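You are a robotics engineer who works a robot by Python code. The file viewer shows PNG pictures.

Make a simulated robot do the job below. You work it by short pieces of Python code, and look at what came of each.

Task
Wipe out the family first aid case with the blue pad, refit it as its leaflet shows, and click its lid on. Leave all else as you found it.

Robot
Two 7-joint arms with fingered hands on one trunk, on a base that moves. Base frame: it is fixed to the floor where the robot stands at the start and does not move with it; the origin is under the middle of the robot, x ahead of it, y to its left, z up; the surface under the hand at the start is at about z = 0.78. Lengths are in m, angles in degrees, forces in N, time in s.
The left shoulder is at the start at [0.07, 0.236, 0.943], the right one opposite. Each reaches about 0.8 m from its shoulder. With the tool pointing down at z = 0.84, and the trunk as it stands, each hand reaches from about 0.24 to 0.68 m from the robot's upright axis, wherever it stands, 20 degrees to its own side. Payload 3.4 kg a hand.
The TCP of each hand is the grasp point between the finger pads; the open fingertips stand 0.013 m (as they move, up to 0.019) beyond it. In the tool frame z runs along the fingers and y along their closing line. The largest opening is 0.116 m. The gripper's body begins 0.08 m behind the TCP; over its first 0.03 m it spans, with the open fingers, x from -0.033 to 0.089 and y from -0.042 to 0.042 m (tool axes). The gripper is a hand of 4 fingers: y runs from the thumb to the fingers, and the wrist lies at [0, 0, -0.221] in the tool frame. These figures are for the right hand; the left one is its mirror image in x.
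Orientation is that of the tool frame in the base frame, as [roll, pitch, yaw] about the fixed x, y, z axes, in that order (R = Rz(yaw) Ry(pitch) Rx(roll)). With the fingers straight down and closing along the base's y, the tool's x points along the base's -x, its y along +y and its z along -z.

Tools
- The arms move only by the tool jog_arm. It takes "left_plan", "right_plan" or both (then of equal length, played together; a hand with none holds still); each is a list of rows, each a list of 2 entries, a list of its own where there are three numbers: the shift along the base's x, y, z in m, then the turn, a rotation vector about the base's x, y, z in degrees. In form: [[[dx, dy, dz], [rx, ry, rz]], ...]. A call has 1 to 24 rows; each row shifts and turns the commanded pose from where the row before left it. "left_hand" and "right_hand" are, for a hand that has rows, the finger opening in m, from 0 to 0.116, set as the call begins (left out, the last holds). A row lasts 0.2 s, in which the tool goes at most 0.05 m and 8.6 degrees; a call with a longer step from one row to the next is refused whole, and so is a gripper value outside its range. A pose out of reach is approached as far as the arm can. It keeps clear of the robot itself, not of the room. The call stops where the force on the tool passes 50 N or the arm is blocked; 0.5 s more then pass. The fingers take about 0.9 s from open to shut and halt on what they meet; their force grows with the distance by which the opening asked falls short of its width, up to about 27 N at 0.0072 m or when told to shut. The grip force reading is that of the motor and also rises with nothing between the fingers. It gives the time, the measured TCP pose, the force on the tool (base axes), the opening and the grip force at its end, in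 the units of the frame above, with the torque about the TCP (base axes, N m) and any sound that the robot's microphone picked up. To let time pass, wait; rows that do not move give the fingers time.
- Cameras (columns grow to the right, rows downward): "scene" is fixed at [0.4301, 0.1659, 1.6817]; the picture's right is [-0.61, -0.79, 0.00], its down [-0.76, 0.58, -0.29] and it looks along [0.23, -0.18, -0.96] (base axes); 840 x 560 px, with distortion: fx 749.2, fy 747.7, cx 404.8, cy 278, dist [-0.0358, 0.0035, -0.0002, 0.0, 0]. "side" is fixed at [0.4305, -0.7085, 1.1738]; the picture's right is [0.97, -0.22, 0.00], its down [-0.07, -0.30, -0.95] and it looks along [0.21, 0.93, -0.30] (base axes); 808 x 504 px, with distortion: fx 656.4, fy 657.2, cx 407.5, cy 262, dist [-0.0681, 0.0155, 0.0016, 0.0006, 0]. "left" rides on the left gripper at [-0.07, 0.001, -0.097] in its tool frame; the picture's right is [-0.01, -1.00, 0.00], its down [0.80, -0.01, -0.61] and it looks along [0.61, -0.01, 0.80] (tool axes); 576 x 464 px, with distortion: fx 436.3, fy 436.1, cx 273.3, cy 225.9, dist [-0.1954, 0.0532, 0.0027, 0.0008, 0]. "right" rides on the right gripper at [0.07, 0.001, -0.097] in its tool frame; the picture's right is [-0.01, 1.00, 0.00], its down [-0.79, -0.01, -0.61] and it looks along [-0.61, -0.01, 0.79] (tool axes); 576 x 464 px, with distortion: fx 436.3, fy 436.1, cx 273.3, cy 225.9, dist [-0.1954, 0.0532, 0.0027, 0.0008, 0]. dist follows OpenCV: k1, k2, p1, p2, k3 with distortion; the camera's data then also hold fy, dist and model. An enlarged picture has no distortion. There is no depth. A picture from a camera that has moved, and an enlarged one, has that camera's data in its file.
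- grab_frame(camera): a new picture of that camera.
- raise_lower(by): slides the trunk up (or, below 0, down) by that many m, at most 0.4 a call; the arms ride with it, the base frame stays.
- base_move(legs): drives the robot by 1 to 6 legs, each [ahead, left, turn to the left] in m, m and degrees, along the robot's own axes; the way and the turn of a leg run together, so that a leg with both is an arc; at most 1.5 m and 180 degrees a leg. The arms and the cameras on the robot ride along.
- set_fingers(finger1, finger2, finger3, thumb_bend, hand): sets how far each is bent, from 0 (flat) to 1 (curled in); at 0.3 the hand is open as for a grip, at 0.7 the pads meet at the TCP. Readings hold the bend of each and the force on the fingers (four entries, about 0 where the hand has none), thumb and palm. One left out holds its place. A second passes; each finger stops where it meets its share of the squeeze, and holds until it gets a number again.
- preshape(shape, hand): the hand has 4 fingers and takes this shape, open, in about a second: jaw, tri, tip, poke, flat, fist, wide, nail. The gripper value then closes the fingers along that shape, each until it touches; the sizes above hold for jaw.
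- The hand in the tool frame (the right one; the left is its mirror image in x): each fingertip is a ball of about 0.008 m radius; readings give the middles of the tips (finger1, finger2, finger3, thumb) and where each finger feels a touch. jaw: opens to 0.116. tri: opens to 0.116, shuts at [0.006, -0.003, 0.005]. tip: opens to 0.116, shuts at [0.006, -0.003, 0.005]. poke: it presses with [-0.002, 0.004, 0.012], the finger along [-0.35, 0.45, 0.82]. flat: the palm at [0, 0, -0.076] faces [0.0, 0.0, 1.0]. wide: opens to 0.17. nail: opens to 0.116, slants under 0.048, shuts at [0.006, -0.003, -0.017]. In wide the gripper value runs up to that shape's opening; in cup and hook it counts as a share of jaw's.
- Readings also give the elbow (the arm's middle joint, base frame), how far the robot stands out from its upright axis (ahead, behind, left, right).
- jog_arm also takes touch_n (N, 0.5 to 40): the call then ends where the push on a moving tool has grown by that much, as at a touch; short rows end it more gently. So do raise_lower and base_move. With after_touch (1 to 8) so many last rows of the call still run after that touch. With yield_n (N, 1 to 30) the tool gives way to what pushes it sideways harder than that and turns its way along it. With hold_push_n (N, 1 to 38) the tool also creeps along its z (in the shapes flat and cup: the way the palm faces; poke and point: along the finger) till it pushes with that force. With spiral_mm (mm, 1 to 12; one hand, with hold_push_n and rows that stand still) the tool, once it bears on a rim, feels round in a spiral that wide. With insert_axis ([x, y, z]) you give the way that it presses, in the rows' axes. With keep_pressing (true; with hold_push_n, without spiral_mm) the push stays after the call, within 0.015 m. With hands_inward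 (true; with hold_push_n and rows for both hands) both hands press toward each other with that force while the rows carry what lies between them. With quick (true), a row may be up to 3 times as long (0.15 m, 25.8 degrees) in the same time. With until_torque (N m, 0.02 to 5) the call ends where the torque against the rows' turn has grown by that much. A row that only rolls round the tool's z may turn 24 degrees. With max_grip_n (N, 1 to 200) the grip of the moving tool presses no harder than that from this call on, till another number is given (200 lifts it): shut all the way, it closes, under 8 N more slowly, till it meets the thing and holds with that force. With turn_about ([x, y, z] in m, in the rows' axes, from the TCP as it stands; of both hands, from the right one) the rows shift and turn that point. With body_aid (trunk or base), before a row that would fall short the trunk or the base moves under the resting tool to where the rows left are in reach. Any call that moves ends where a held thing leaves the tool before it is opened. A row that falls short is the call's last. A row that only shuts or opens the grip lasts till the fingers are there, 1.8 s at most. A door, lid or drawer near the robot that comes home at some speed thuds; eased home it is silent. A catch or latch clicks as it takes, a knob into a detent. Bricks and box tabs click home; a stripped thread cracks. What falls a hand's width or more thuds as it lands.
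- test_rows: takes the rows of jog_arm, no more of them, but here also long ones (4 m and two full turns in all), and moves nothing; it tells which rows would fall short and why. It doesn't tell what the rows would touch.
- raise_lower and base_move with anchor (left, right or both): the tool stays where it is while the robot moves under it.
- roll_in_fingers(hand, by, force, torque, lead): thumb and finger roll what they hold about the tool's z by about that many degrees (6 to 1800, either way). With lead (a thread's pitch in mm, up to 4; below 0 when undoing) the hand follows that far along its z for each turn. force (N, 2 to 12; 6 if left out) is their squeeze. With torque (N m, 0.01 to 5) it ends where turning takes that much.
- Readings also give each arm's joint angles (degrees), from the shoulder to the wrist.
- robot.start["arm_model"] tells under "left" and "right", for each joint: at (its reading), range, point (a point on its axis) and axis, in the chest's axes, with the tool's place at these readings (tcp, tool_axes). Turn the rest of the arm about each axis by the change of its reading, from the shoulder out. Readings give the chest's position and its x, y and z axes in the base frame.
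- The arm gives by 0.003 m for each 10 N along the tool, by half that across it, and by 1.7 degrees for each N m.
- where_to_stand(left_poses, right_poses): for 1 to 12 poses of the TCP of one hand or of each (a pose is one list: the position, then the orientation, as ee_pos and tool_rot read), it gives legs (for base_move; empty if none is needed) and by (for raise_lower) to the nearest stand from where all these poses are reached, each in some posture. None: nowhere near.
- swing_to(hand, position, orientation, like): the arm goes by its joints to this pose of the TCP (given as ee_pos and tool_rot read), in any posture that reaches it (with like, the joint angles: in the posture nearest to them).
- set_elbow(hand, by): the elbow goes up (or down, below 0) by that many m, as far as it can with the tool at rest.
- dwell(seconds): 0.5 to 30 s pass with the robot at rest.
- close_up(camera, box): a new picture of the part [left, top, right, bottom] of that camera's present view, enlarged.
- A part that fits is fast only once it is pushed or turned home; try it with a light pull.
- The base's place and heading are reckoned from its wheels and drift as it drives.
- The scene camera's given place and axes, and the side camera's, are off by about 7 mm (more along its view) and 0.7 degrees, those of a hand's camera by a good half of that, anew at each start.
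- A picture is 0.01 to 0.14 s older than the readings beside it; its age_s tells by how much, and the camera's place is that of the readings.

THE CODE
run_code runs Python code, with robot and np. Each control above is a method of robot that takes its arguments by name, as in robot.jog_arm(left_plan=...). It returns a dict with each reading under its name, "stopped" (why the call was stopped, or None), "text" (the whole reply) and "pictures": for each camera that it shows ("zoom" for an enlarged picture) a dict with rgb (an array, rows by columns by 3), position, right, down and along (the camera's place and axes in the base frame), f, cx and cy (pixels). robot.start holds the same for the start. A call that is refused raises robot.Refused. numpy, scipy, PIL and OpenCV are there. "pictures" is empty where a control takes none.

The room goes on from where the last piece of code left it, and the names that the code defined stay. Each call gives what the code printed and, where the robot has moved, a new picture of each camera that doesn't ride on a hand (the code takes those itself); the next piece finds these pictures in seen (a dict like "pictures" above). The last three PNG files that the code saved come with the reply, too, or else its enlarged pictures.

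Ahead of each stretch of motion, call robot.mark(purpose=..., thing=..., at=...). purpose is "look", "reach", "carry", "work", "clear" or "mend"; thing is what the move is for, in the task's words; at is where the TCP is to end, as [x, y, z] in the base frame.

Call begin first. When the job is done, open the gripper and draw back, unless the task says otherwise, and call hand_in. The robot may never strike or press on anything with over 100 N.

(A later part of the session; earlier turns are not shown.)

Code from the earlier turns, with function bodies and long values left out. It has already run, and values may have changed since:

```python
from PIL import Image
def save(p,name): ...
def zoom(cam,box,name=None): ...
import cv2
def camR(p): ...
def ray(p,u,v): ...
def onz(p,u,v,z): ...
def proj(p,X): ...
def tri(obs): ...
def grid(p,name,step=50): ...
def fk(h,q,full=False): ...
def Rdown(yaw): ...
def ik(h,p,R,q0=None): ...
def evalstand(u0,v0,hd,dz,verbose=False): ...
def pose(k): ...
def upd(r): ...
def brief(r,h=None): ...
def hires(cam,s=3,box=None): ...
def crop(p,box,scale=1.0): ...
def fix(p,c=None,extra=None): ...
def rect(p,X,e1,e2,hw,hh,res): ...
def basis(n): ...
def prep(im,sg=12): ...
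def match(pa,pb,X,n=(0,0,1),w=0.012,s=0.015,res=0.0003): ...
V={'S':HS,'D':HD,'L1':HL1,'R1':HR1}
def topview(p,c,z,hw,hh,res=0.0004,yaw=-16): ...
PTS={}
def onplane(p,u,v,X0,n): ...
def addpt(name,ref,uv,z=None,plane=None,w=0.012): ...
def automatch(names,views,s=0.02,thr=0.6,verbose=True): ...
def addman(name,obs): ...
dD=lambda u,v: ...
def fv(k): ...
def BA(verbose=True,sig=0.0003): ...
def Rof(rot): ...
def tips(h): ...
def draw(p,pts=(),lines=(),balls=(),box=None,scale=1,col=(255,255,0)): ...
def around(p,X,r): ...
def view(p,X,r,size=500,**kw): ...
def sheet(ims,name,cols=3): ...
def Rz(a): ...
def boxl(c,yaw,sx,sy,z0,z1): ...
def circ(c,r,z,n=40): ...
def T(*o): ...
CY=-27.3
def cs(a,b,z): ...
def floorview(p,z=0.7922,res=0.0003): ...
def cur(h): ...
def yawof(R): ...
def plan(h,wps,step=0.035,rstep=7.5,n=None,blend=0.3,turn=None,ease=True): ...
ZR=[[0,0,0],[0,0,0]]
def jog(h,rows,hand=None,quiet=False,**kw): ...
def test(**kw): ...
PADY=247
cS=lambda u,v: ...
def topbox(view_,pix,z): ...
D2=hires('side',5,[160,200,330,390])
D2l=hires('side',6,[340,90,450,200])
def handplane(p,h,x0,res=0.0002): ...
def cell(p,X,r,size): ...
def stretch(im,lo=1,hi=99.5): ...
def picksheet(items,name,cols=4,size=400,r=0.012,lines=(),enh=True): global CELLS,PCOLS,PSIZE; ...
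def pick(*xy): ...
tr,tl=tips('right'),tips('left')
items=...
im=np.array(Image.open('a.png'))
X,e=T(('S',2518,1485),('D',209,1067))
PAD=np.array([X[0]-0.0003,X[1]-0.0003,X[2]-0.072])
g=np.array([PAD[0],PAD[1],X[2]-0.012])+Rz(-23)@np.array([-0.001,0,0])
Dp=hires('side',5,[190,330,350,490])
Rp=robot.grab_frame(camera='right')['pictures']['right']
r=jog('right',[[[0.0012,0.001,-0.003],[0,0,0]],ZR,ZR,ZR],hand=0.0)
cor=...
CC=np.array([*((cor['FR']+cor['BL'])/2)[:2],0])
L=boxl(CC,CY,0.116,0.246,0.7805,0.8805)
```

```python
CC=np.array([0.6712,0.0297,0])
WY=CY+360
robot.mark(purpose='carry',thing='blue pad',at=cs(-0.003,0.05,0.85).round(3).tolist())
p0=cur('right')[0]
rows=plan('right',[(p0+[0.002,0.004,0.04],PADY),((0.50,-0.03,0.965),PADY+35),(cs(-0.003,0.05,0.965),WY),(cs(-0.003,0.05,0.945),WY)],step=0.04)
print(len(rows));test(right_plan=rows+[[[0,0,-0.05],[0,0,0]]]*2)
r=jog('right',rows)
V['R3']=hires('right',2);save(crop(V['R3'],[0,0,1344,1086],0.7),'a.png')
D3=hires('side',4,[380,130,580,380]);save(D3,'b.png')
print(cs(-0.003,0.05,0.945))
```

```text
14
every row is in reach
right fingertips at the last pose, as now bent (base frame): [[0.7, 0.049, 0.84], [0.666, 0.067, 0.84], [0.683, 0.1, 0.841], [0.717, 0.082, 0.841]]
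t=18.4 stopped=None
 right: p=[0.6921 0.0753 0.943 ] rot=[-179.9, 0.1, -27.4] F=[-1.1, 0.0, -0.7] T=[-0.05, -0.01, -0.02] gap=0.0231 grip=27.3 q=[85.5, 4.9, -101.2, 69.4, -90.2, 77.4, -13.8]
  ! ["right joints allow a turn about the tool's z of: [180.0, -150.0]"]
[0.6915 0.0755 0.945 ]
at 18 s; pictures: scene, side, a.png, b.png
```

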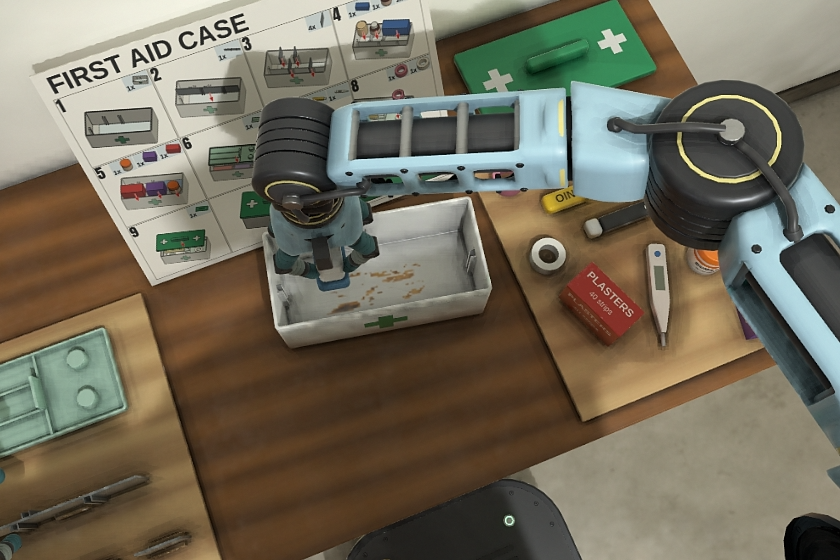

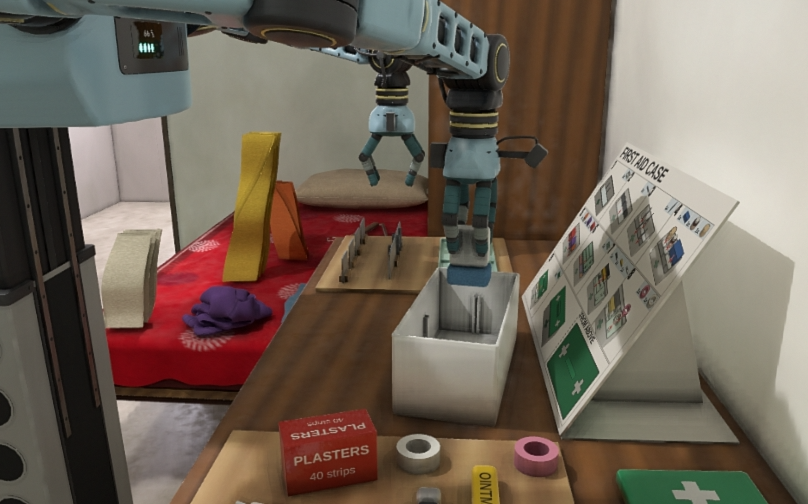

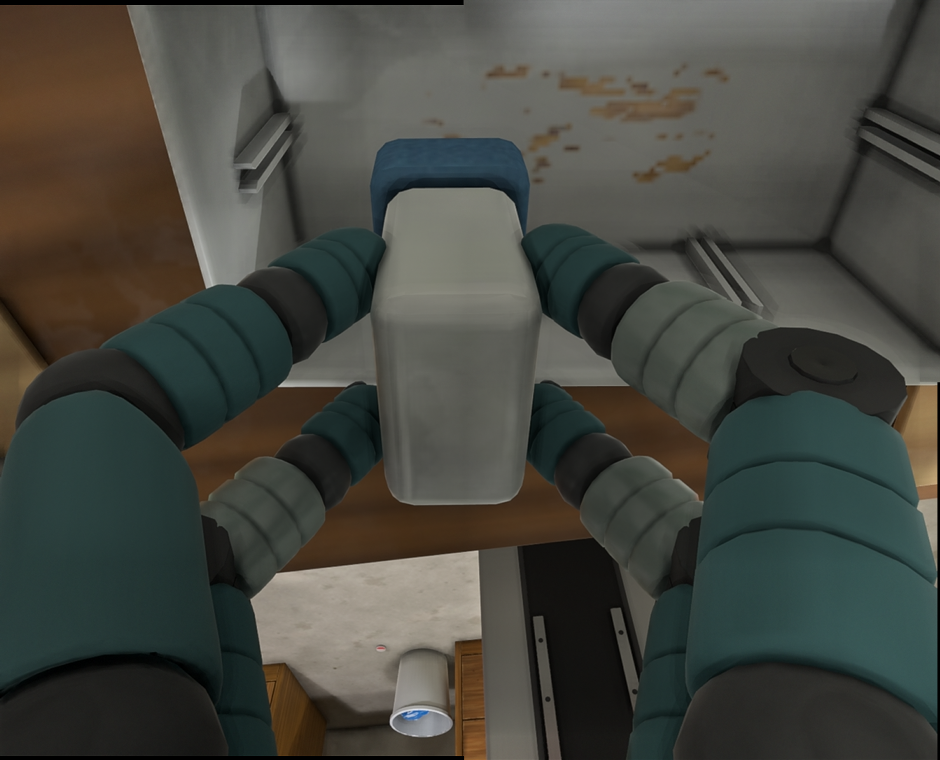

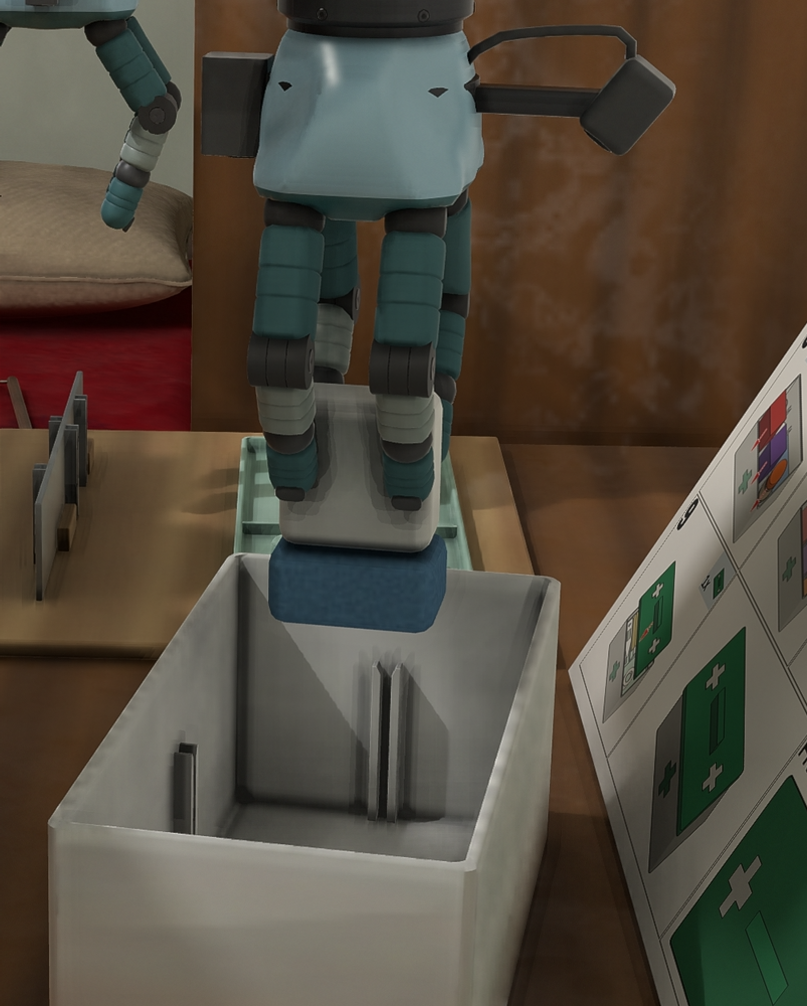

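```python
VPRI=np.r_[[np.radians(0.12)]*3,[0.0007]*3]
automatch([f'stain{i}' for i in range(1,6)],['R3'],s=0.005,thr=0.8);BA()
def incase(X): return Rz(CY).T@(np.array(X)-CC)
print([incase(PTS[f'stain{i}']['X']) for i in range(6)])
robot.mark(purpose='work',thing='wipe out the first aid case with the blue pad',at=cs(-0.004,-0.052,0.845).round(3).tolist())
r=jog('right',plan('right',[(cs(-0.004,0.055,0.851),WY)],step=0.03))
def seg(da,db,n): return [[(Rz(CY)@np.array([da,db,0])/n).round(5).tolist(),[0,0,0]]]*n
r=jog('right',[ZR]*3+seg(0,-0.107,7),hold_push_n=6)
print(incase(cur('right')[0]))
S4=hires('scene',3,[250,180,530,366]);save(S4,'a.png')
Image.fromarray(draw(fix(S4),lines=boxl(CC,CY,0.118,0.249,0.7805,0.8805))).save('a.png')
save(robot.grab_frame(camera='right')['pictures']['right'],'b.png')
```

```text
stain1 [0.669  0.0431 0.7857] ['R3:0.97']
stain2 [0.6644 0.0026 0.7856] ['R3:0.84']
stain3 [0.637  0.0001 0.7857] ['R3:0.98']
stain4 [0.7003 0.0451 0.7853] ['R3:0.98']
stain5 [0.682  0.0211 0.7856] ['R3:0.91']
scene [ 0.78 -0.01  0.84] [ -5.7   2.7 -10. ] sd [0.2  0.13 0.07] [2.2 2.9 1.4]
side [-0.03  0.23  0.02] [-3.8 -4.3  3.7] sd [0.09 0.09 0.16] [1.5 1.5 1.4]
left [ 0.19 -0.23 -0.06] [-4.  -3.3 -1.2] sd [0.14 0.15 0.14] [0.9 0.8 1. ]
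right [-0.01 -0.42 -0.27] [-0.1 -2.2 -0.5] sd [0.22 0.17 0.13] [0.8 1.  1. ]
S 34 med mm 0.06 [] 
D 26 med mm 0.04 [] 
L1 9 med mm 0.1 [] (array([ 0.09, -0.03, -0.01]), array([-0.3, -0.6, -0.1]))
R1 11 med mm 0.06 [] (array([ 0.09,  0.02, -0.03]), array([ 0.2, -0.7,  0.3]))
R2 7 med mm 0.1 [] (array([ 0.02, -0.06, -0.05]), array([-0.3, -0.2, -0.5]))
L2 8 med mm 0.06 [] (array([-0.07,  0.  ,  0.  ]), array([0.1, 0.4, 0.1]))
D2 3 med mm 0.08 [] 
D2l 2 med mm 0.07 [] 
R3 5 med mm 0.12 [] (array([-0.1 , -0.01,  0.04]), array([0.1, 0.7, 0.2]))
[array([-0.0188,  0.0451,  0.7852]), array([-0.0071,  0.0111,  0.785 ]), array([ 0.0073, -0.0269,  0.7852]), array([-0.0158, -0.0418,  0.7852]), array([0.0197, 0.0273, 0.7849]), array([ 0.0145, -0.0024,  0.7852])]
t=20.4 stopped=None
 right: p=[0.6914 0.0807 0.8527] rot=[179.8, -0.2, -27.1] F=[1.0, 0.4, -0.3] T=[-0.01, 0.01, 0.02] gap=0.0234 grip=27.2 q=[75.7, -1.0, -105.9, 57.7, -94.6, 69.2, -17.7]
  ! ["right joints allow a turn about the tool's z of: [190.0, -150.0]"]
t=23.0 stopped=None
 right: p=[ 0.6451 -0.0125  0.8433] rot=[-179.7, -0.3, -27.1] F=[0.8, 3.3, 5.6] T=[0.15, 0.0, -0.05] gap=0.0241 grip=27.4 q=[77.9, 20.8, -109.1, 81.1, -98.7, 65.0, -15.1]
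  ! ["right joints allow a turn about the tool's z of: [190.0, -150.0]"]
[-0.0038 -0.0495  0.8433]
at 23 s; pictures: scene, side, a.png, b.png
```

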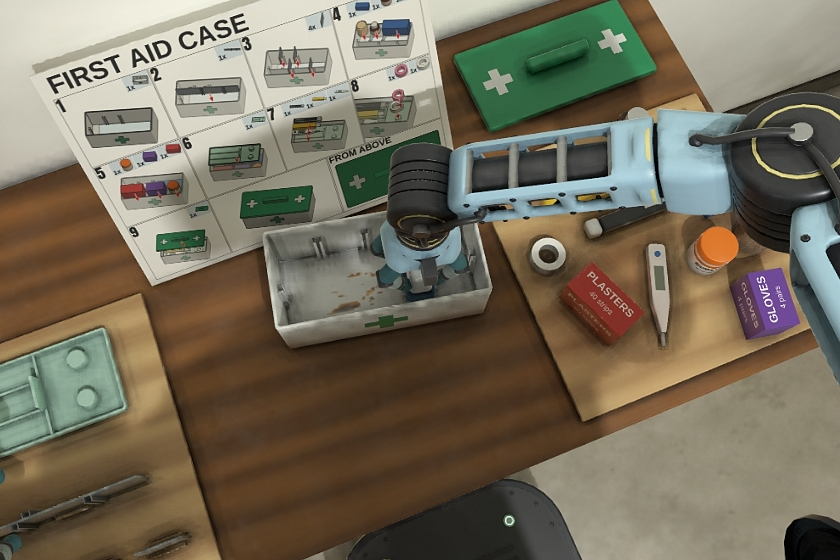

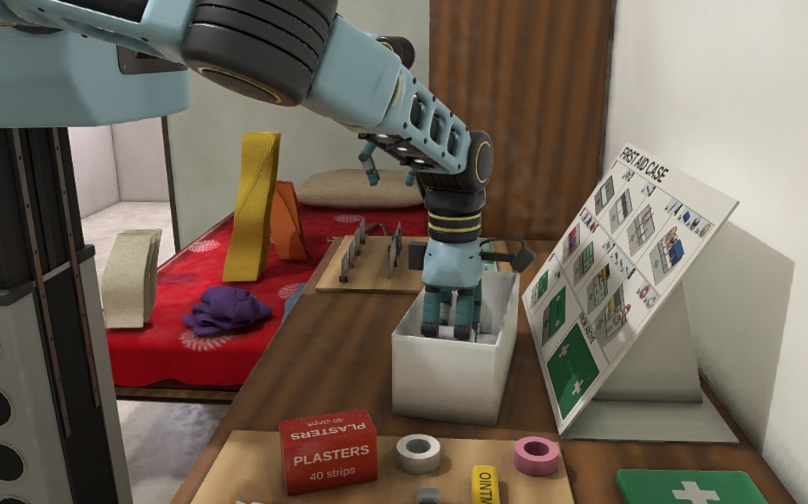

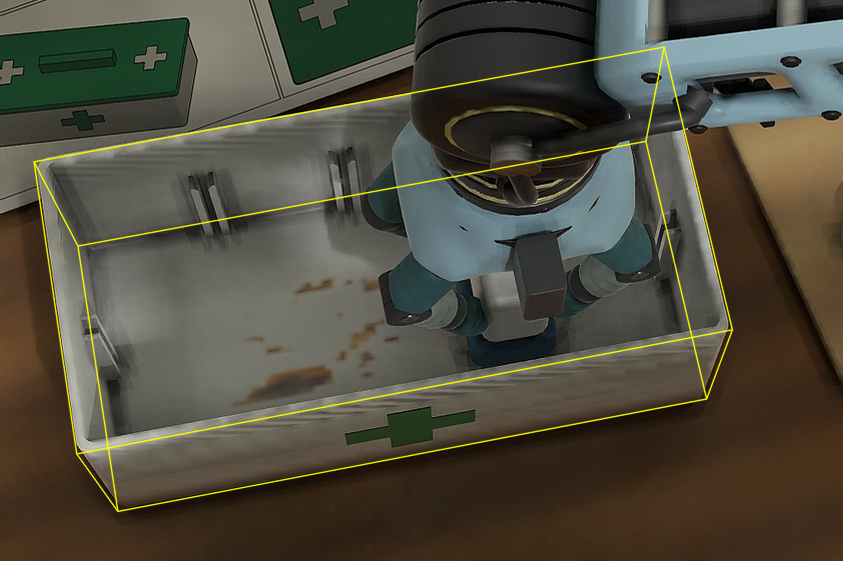

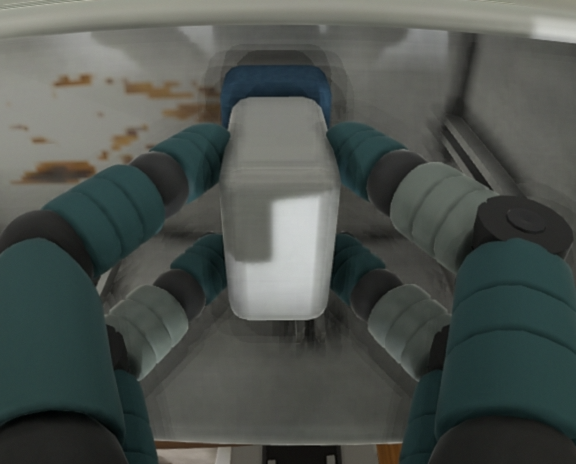

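```python
def stroke(da,db,w=(0.18,0.32,0.32,0.18)): return [[(Rz(CY)@np.array([da,db,0])*k).round(5).tolist(),[0,0,0]] for k in w]
def casecheck(name='a.png'):
    S_=hires('scene',3,[250,180,530,366]);q=fix(S_)
    m,c=match(fv('S'),q,cs(-0.059,0,0.84),-Rz(CY)[:,0],0.03,0.01)
    print('cross shift px',None if m is None else m-proj(q,cs(-0.059,0,0.84)),c)
    return S_
rows=stroke(0,0.108)+[ZR]+stroke(0,-0.108)+stroke(0,0.108)+[ZR]+stroke(0,-0.108)
r=jog('right',rows,hold_push_n=8)
print(incase(cur('right')[0]))
S4=casecheck()
Rp=hires('right',1)
sheet([floorview(fv('S'),0.7852),floorview(fix(S4),0.7852),floorview(fix(Rp),0.7852)],'a.png',1)
```

```text
t=27.2 stopped=None
 right: p=[ 0.6438 -0.0126  0.841 ] rot=[-179.7, -0.3, -27.1] F=[1.1, 3.1, 7.9] T=[0.1, -0.04, -0.01] gap=0.025 grip=26.8 q=[76.9, 21.0, -108.0, 80.9, -99.7, 65.5, -15.3]
  ! ["right joints allow a turn about the tool's z of: [190.0, -150.0]"]
[-0.0049 -0.0502  0.841 ]
cross shift px [-7.3258  0.1206] 0.8900259
at 27 s; pictures: scene, side, a.png
```

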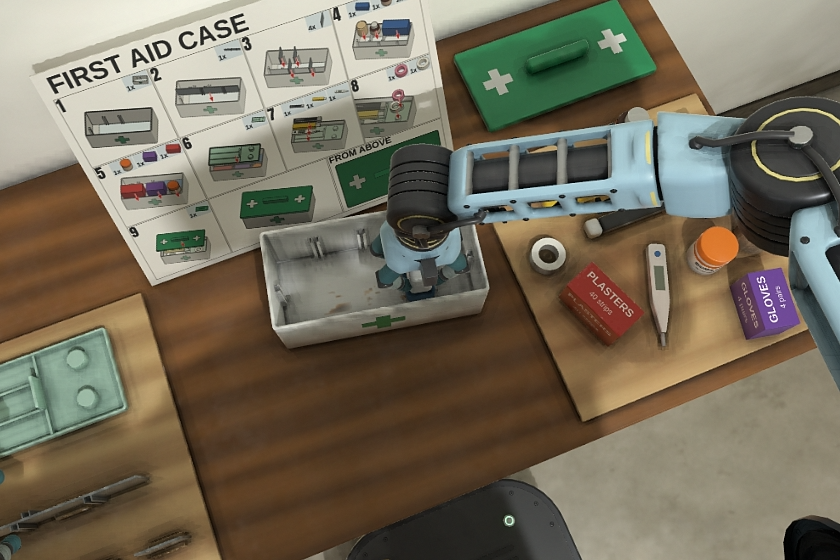

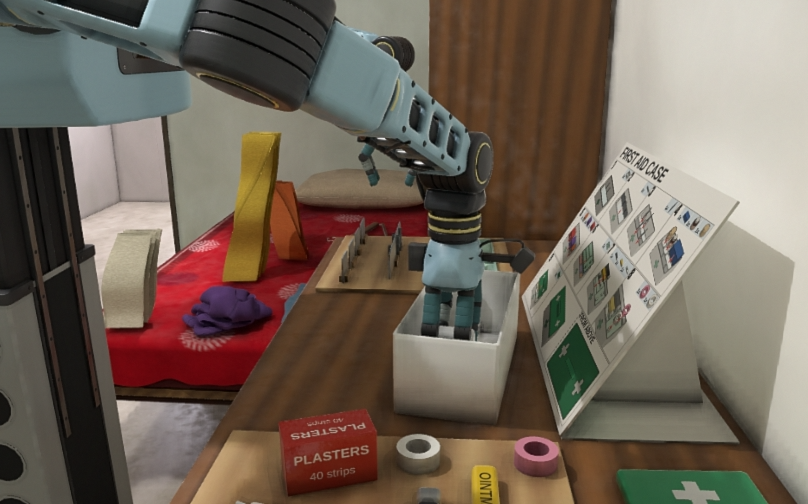

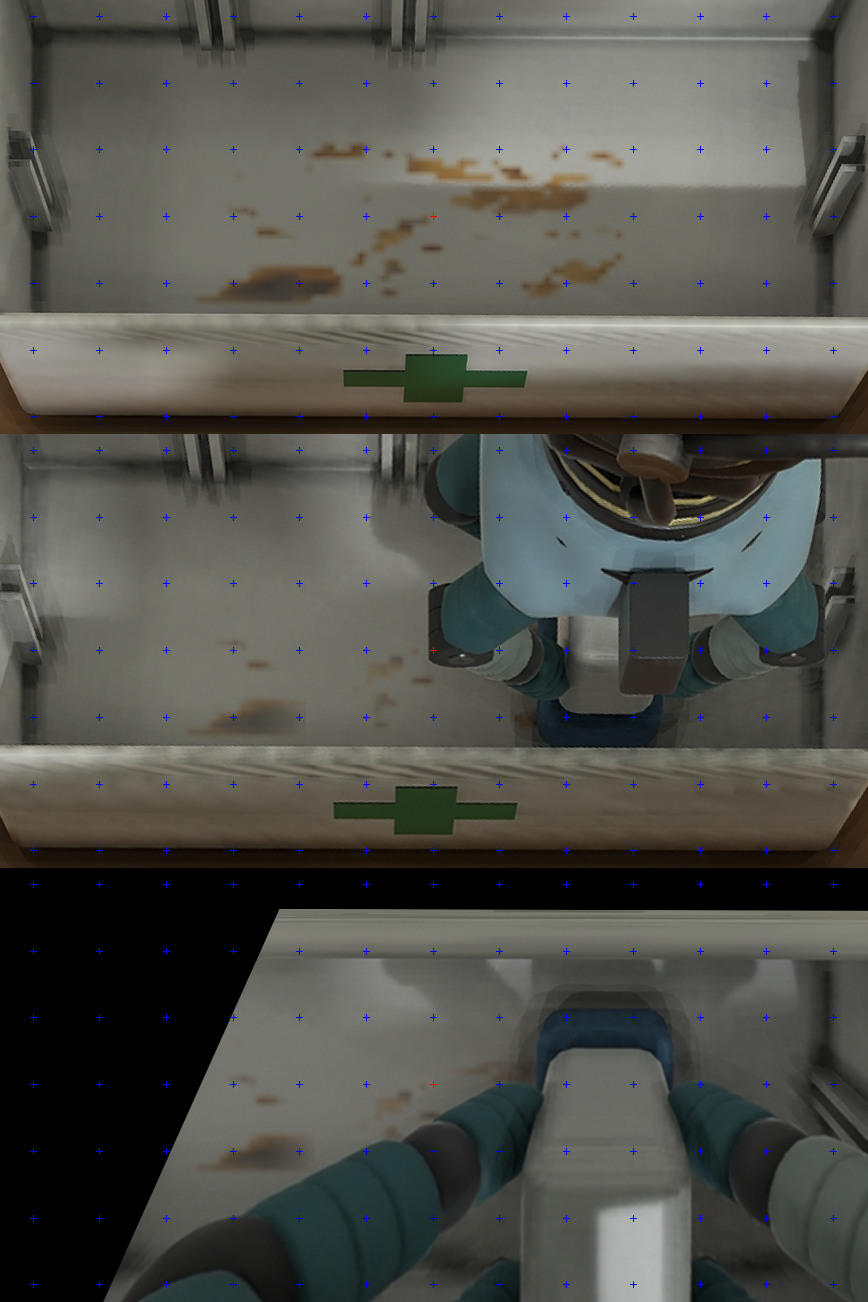

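```python
def path_case(pts,start,step=0.03):
    rows=[];p=np.array(start,float)
    for q in pts:
        d=np.array(q,float)-p;n=max(1,int(np.ceil(np.linalg.norm(d)/step)))
        w=np.ones(n)
        if n>=3:w[0]=w[-1]=0.7
        rows+=stroke(d[0],d[1],w/w.sum());p=np.array(q,float)
    return rows
st=(-0.004,-0.052)
pts=[(-0.008,0.061),(-0.018,0.062),(0.001,0.062),(0.001,0.062),(-0.018,0.062),(-0.018,0.062),(0.001,0.062),(0.001,0.062),(-0.018,0.062),(-0.018,0.062),(-0.008,0.025),(-0.008,0.061),(-0.008,0.061),(-0.008,-0.03)]
rows=path_case(pts,st,0.032);print(len(rows))
r=jog('right',rows,hold_push_n=8)
print(incase(cur('right')[0]),r['right_fingertips'])
S5=casecheck()
Rp=hires('right',1)
sheet([floorview(fix(S4),0.7852),floorview(fix(S5),0.7852),floorview(fix(Rp),0.7852)],'a.png',1)
```

```text
21
t=32.1 stopped=None
 right: p=[0.6511 0.0092 0.8406] rot=[-179.7, -0.2, -27.2] F=[1.6, 3.8, 6.3] T=[0.12, -0.02, -0.04] gap=0.0248 grip=27.2 q=[76.0, 17.0, -106.9, 77.8, -99.8, 66.4, -14.4]
  ! ["right joints allow a turn about the tool's z of: [190.0, -150.0]"]
[-0.0085 -0.0274  0.8406] [[0.019, 0.0189, 0.004], [-0.0197, 0.0183, 0.0044], [-0.0176, -0.0185, 0.0035], [0.019, -0.0186, 0.0032]]
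cross shift px [-14.1374   2.533 ] 0.89145786
at 32 s; pictures: scene, side, a.png
```

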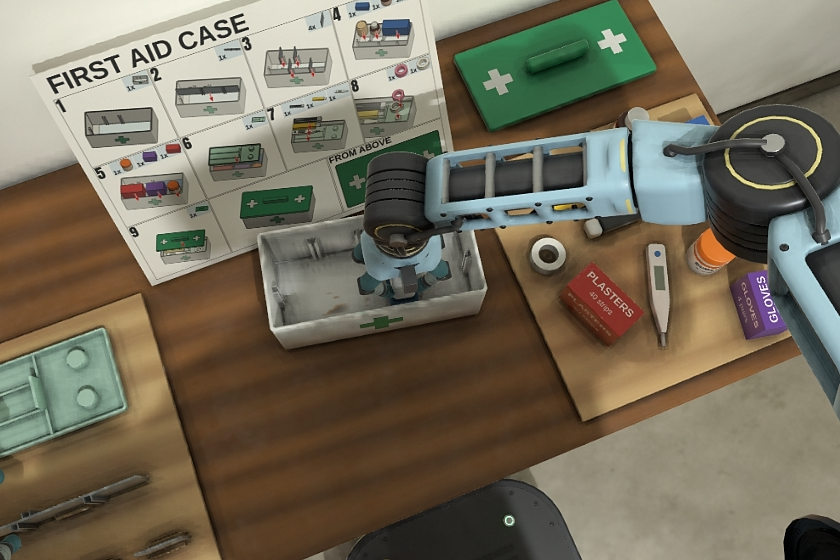

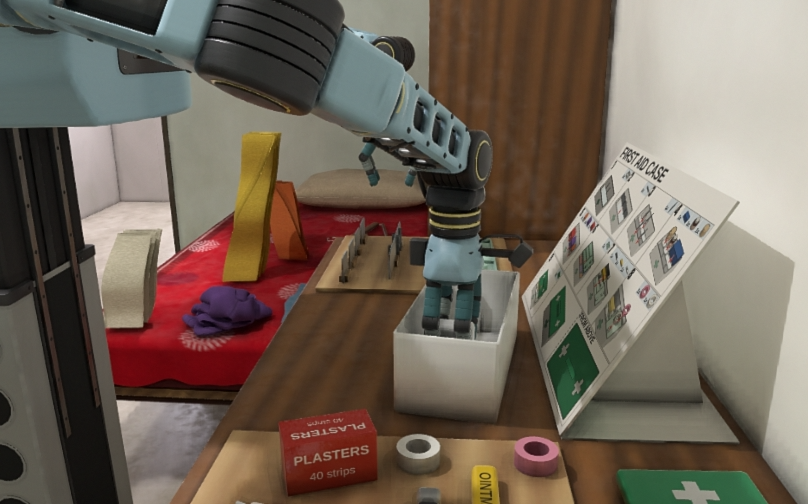

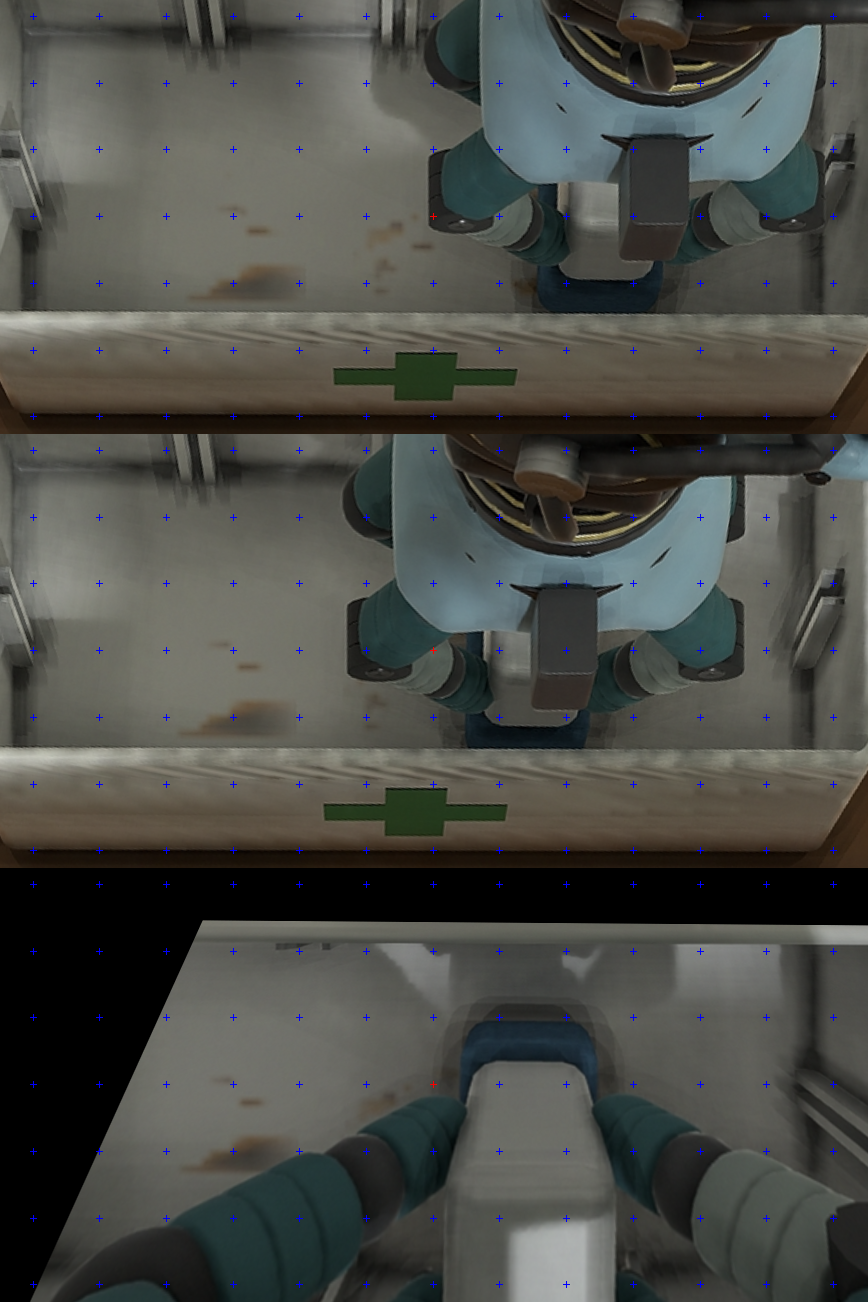

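```python
rows=path_case([(-0.008,0.052)],(-0.008,-0.03),0.016)
r=jog('right',rows,hold_push_n=8)
print(incase(cur('right')[0]),r['right_fingertips'],r['right_finger forces']);print([ (k,r[k]) for k in r if 'touch' in k])
S6=casecheck()
D6=hires('side',4,[380,180,580,380])
save(S6,'a.png');save(D6,'b.png');save(robot.grab_frame(camera='right')['pictures']['right'],'c.png')
```

```text
t=33.8 stopped=None
 right: p=[0.687  0.0771 0.8405] rot=[179.5, -0.3, -27.1] F=[-1.7, -3.7, 8.2] T=[-0.13, 0.05, 0.01] gap=0.0249 grip=26.9 q=[73.3, -0.7, -104.6, 57.2, -97.3, 69.5, -17.7]
  ! ["right joints allow a turn about the tool's z of: [190.0, -150.0]"]
[-0.0077  0.0494  0.8405] [[0.0187, 0.0204, 0.0036], [-0.0197, 0.0183, 0.0044], [-0.0193, -0.0184, 0.0041], [0.019, -0.0186, 0.0032]] [28.5, 27.5, 24.4, 0.0, 26.4, 0.0]
[('right_touch', [[0.0191, 0.0154, 0.0042], [-0.0176, 0.0135, 0.0046], [-0.0192, -0.0138, 0.0041], [0.019, -0.0138, 0.0036]])]
cross shift px [-17.185    2.7102] 0.89239216
at 34 s; pictures: scene, side, a.png, b.png, c.png
```

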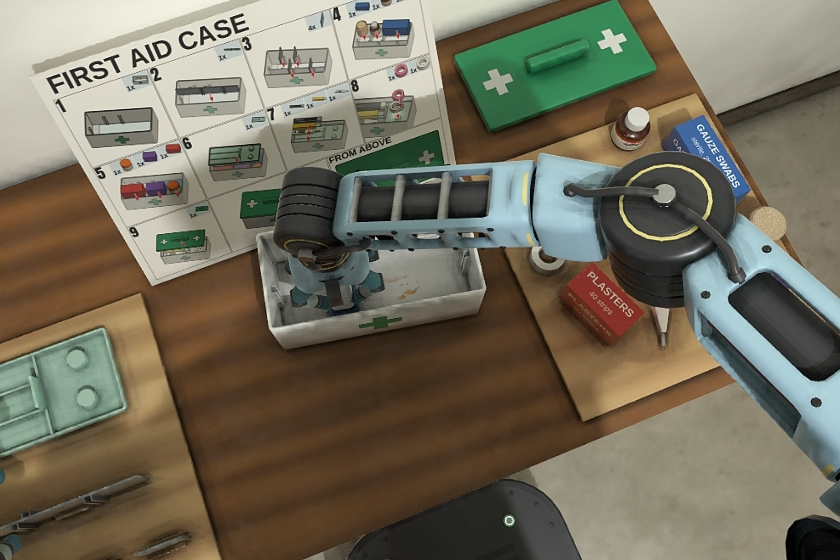

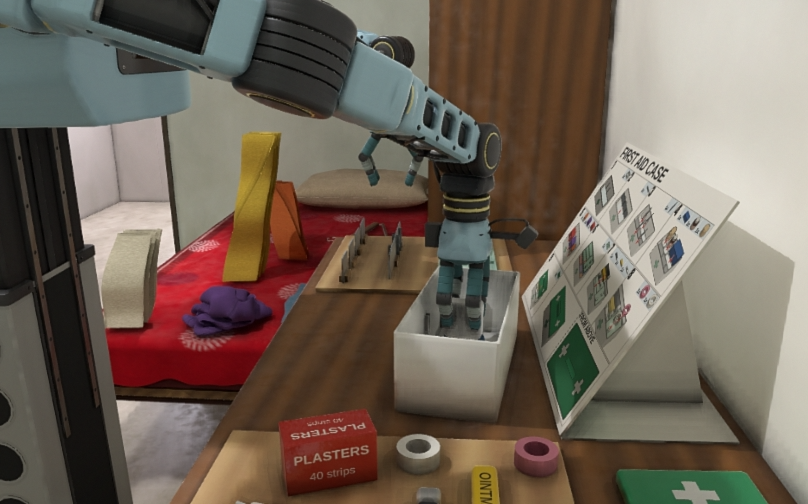

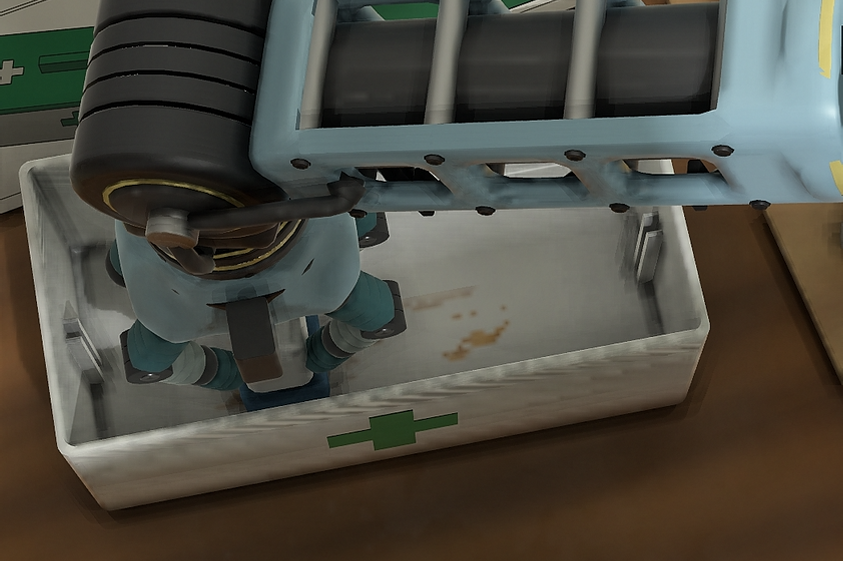

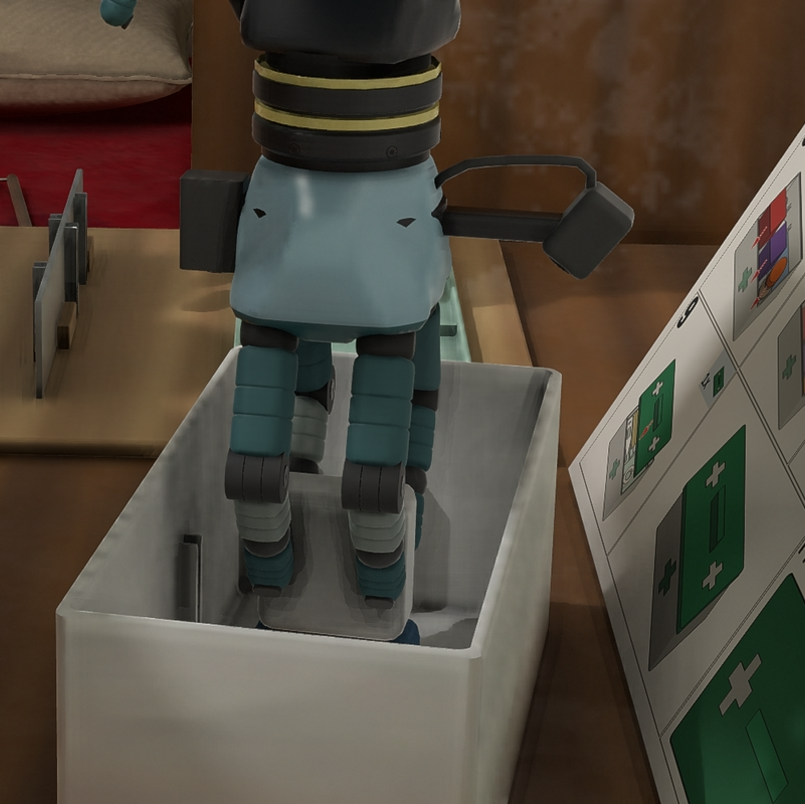

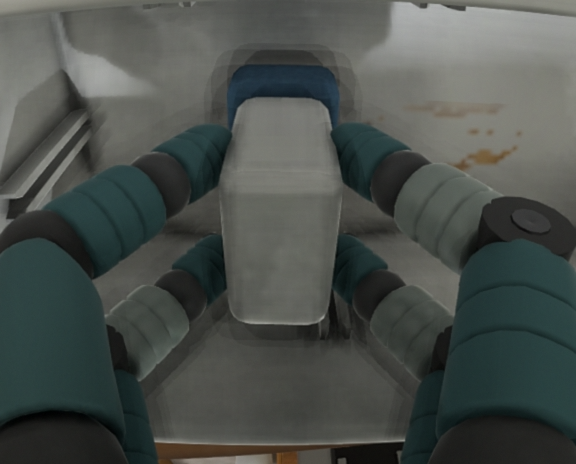

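```python
def stainmap(p,db=0,da=0,res=0.0003):
    c=CC+Rz(CY)@np.array([da,db,0])
    im=cv2.GaussianBlur(topview(p,c,0.7852,0.1,0.036,res,CY).astype(np.float32),(0,0),1.2)
    return im,np.log((im[...,0]+1)/(im[...,2]+1))
out=[]
for p,db in[(fv('S'),0),(fix(S4),0.003),(fix(S5),0.0057),(fix(S6),0.007)]:
    im,m=stainmap(p,db);m=m-np.median(m[:60,:100])
    out.append(np.hstack([im.astype(np.uint8),cv2.applyColorMap((m*400).clip(0,255).astype(np.uint8),cv2.COLORMAP_INFERNO)[...,::-1]]))
Image.fromarray(np.vstack(out)).save('a.png')
```

```text
at 34 s; pictures: a.png
```

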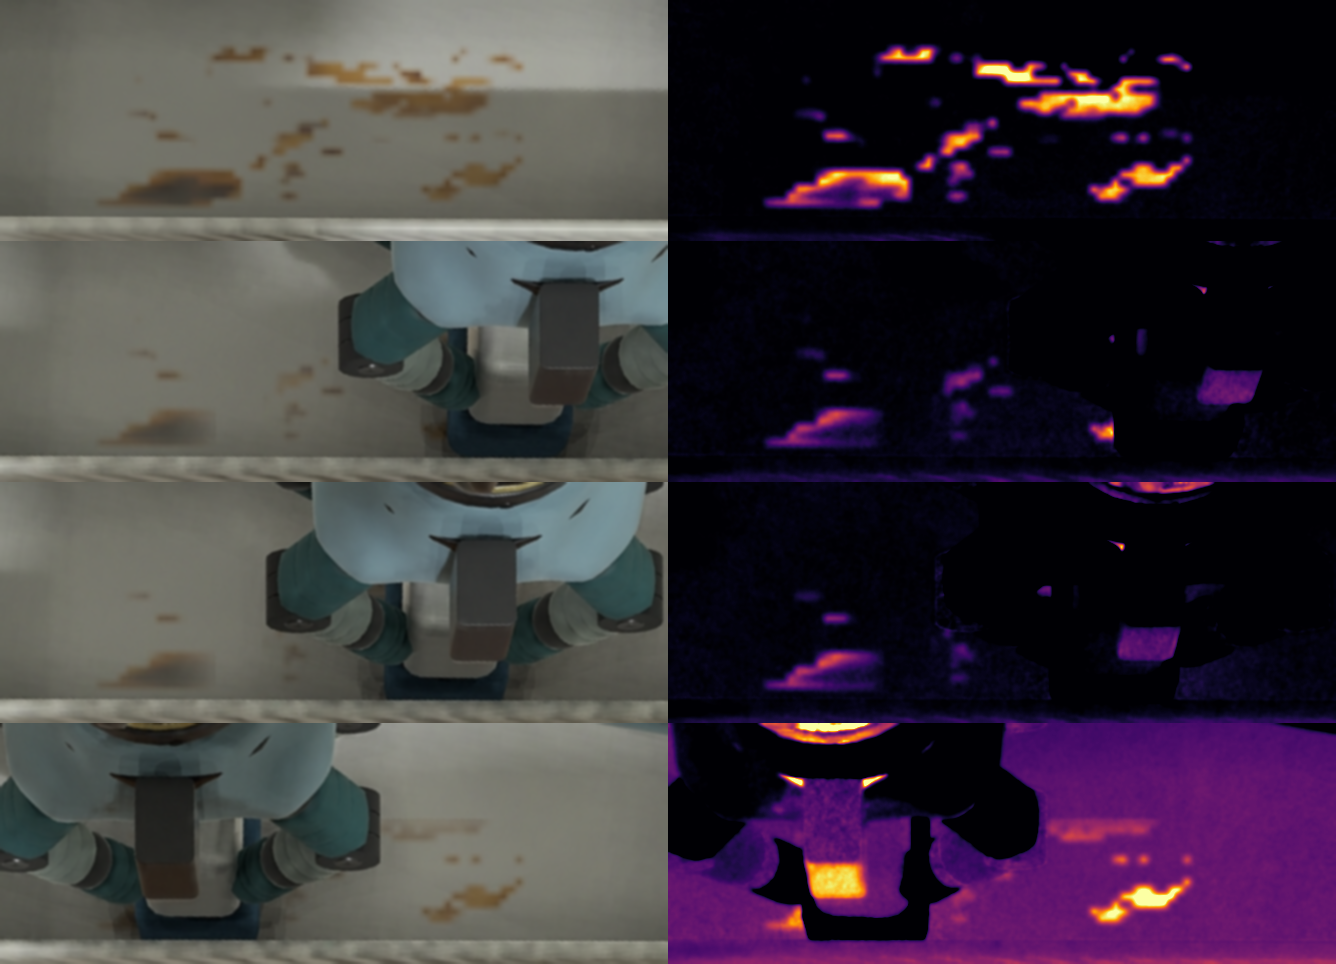

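```python
st=(-0.008,0.052)
pts=[(-0.008,0.052),(-0.008,-0.055),(-0.008,0.067),(-0.008,0.067),(-0.008,-0.055),(-0.008,-0.055),(-0.008,0.067),(-0.008,0.067),(-0.008,-0.055)]
rows=path_case(pts,st,0.034);print(len(rows))
r=jog('right',rows,hold_push_n=14)
print(incase(cur('right')[0]),r['right_fingertips'])
S7=casecheck()
def stainview(lst,name='a.png'):
    out=[]
    for p,db,da in lst:
        im,m=stainmap(p,db,da);m=m-np.percentile(m,55)
        out.append(np.hstack([im.astype(np.uint8),cv2.applyColorMap((m*400+20).clip(0,255).astype(np.uint8),cv2.COLORMAP_INFERNO)[...,::-1]]))
    Image.fromarray(np.vstack(out)).save(name)
Rp=hires('right',1)
stainview([(fix(S5),0.0057,0),(fix(S7),0.007,0),(fix(Rp),0.007,0)]);save(Rp,'b.png')
```

```text
24
t=39.2 stopped=None
 right: p=[ 0.6403 -0.0127  0.8387] rot=[-179.4, -0.3, -27.1] F=[3.2, 6.7, 12.2] T=[0.15, -0.13, 0.04] gap=0.026 grip=27.1 q=[75.1, 21.9, -106.2, 81.7, -101.7, 66.0, -15.1]
  ! ["right joints allow a turn about the tool's z of: [190.0, -150.0]"]
[-0.008  -0.0518  0.8387] [[0.0187, 0.0204, 0.0036], [-0.0197, 0.0183, 0.0044], [-0.0193, -0.0184, 0.0041], [0.0185, -0.0168, 0.0029]]
cross shift px [-9.8509  1.0505] 0.8575104
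at 39 s; pictures: scene, side, a.png, b.png
```

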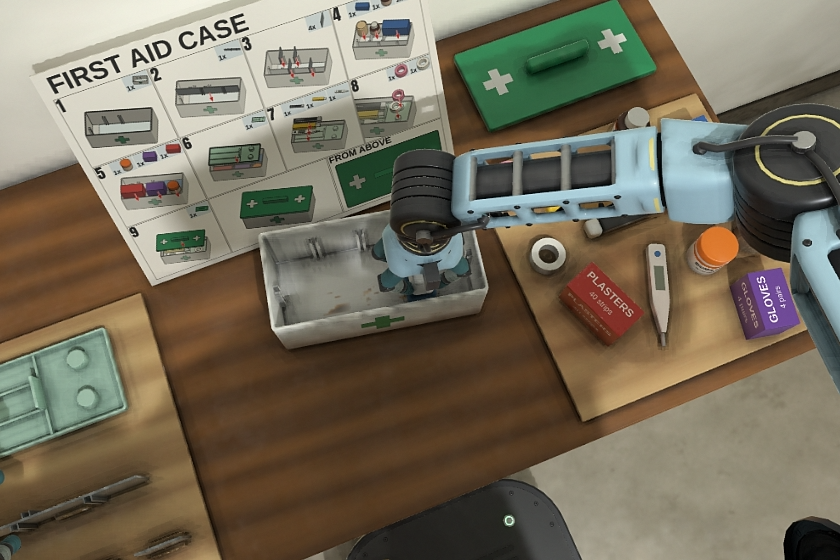

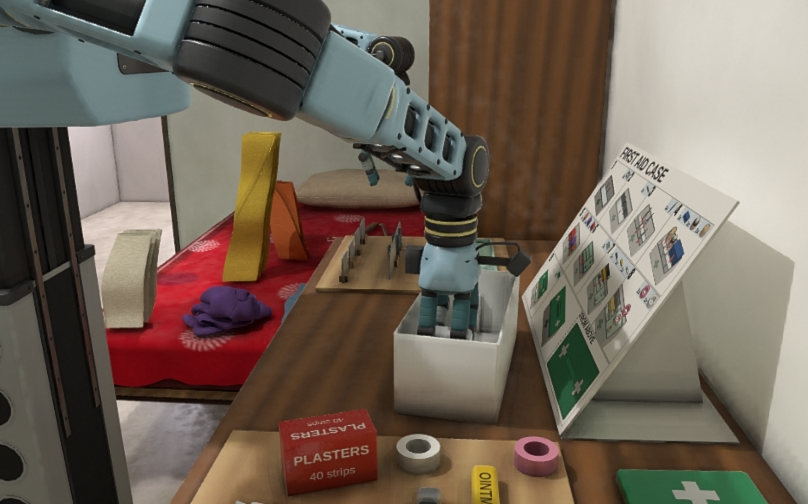

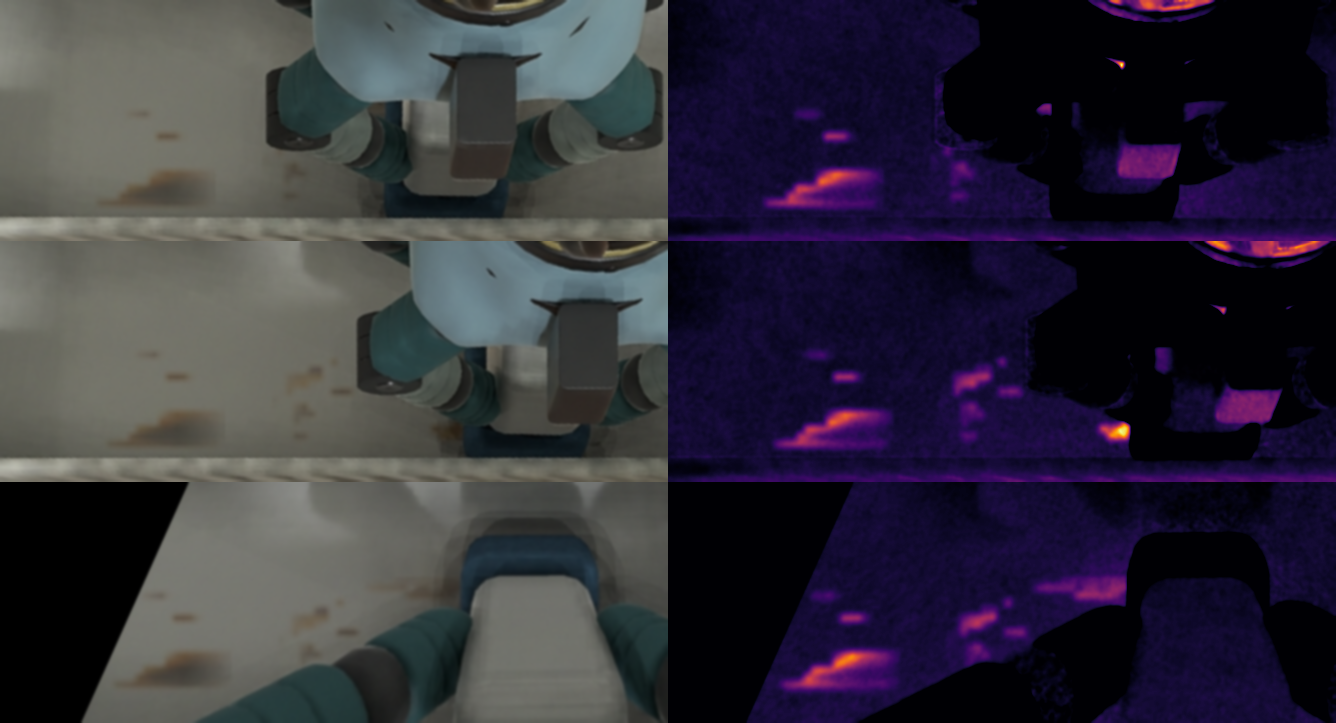

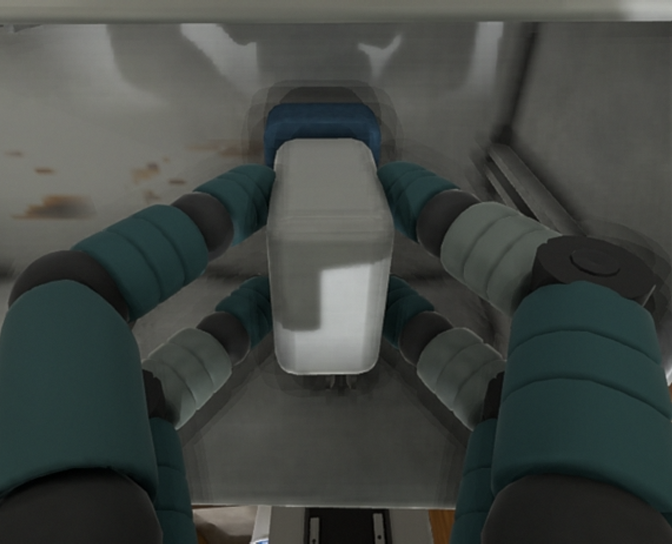

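```python
st=(-0.008,-0.055)
rows=[ZR]*4+path_case([(-0.008,0.065),(-0.008,0.065),(-0.008,-0.055)],st,0.018);print(len(rows))
r=jog('right',rows,hold_push_n=3.5)
print(incase(cur('right')[0]),r['right_fingertips'])
S8=casecheck()
Rp=hires('right',1)
stainview([(fix(S7),0.004,0),(fix(S8),0.004,0),(fix(Rp),0.004,0)]);save(Rp,'b.png')
```

```text
19
t=43.6 stopped=None
 right: p=[ 0.6393 -0.0137  0.837 ] rot=[-179.8, -0.3, -27.1] F=[0.8, 2.7, 4.8] T=[0.04, -0.08, 0.0] gap=0.0259 grip=26.7 q=[74.9, 22.0, -105.8, 81.9, -102.0, 66.8, -14.9]
  ! ["right joints allow a turn about the tool's z of: [190.0, -150.0]"]
[-0.0084 -0.0532  0.837 ] [[0.0187, 0.0204, 0.0036], [-0.0197, 0.0183, 0.0044], [-0.0193, -0.0184, 0.0041], [0.0185, -0.0168, 0.0029]]
cross shift px [-9.3756  0.9697] 0.85622156
at 44 s; pictures: scene, side, a.png, b.png
```

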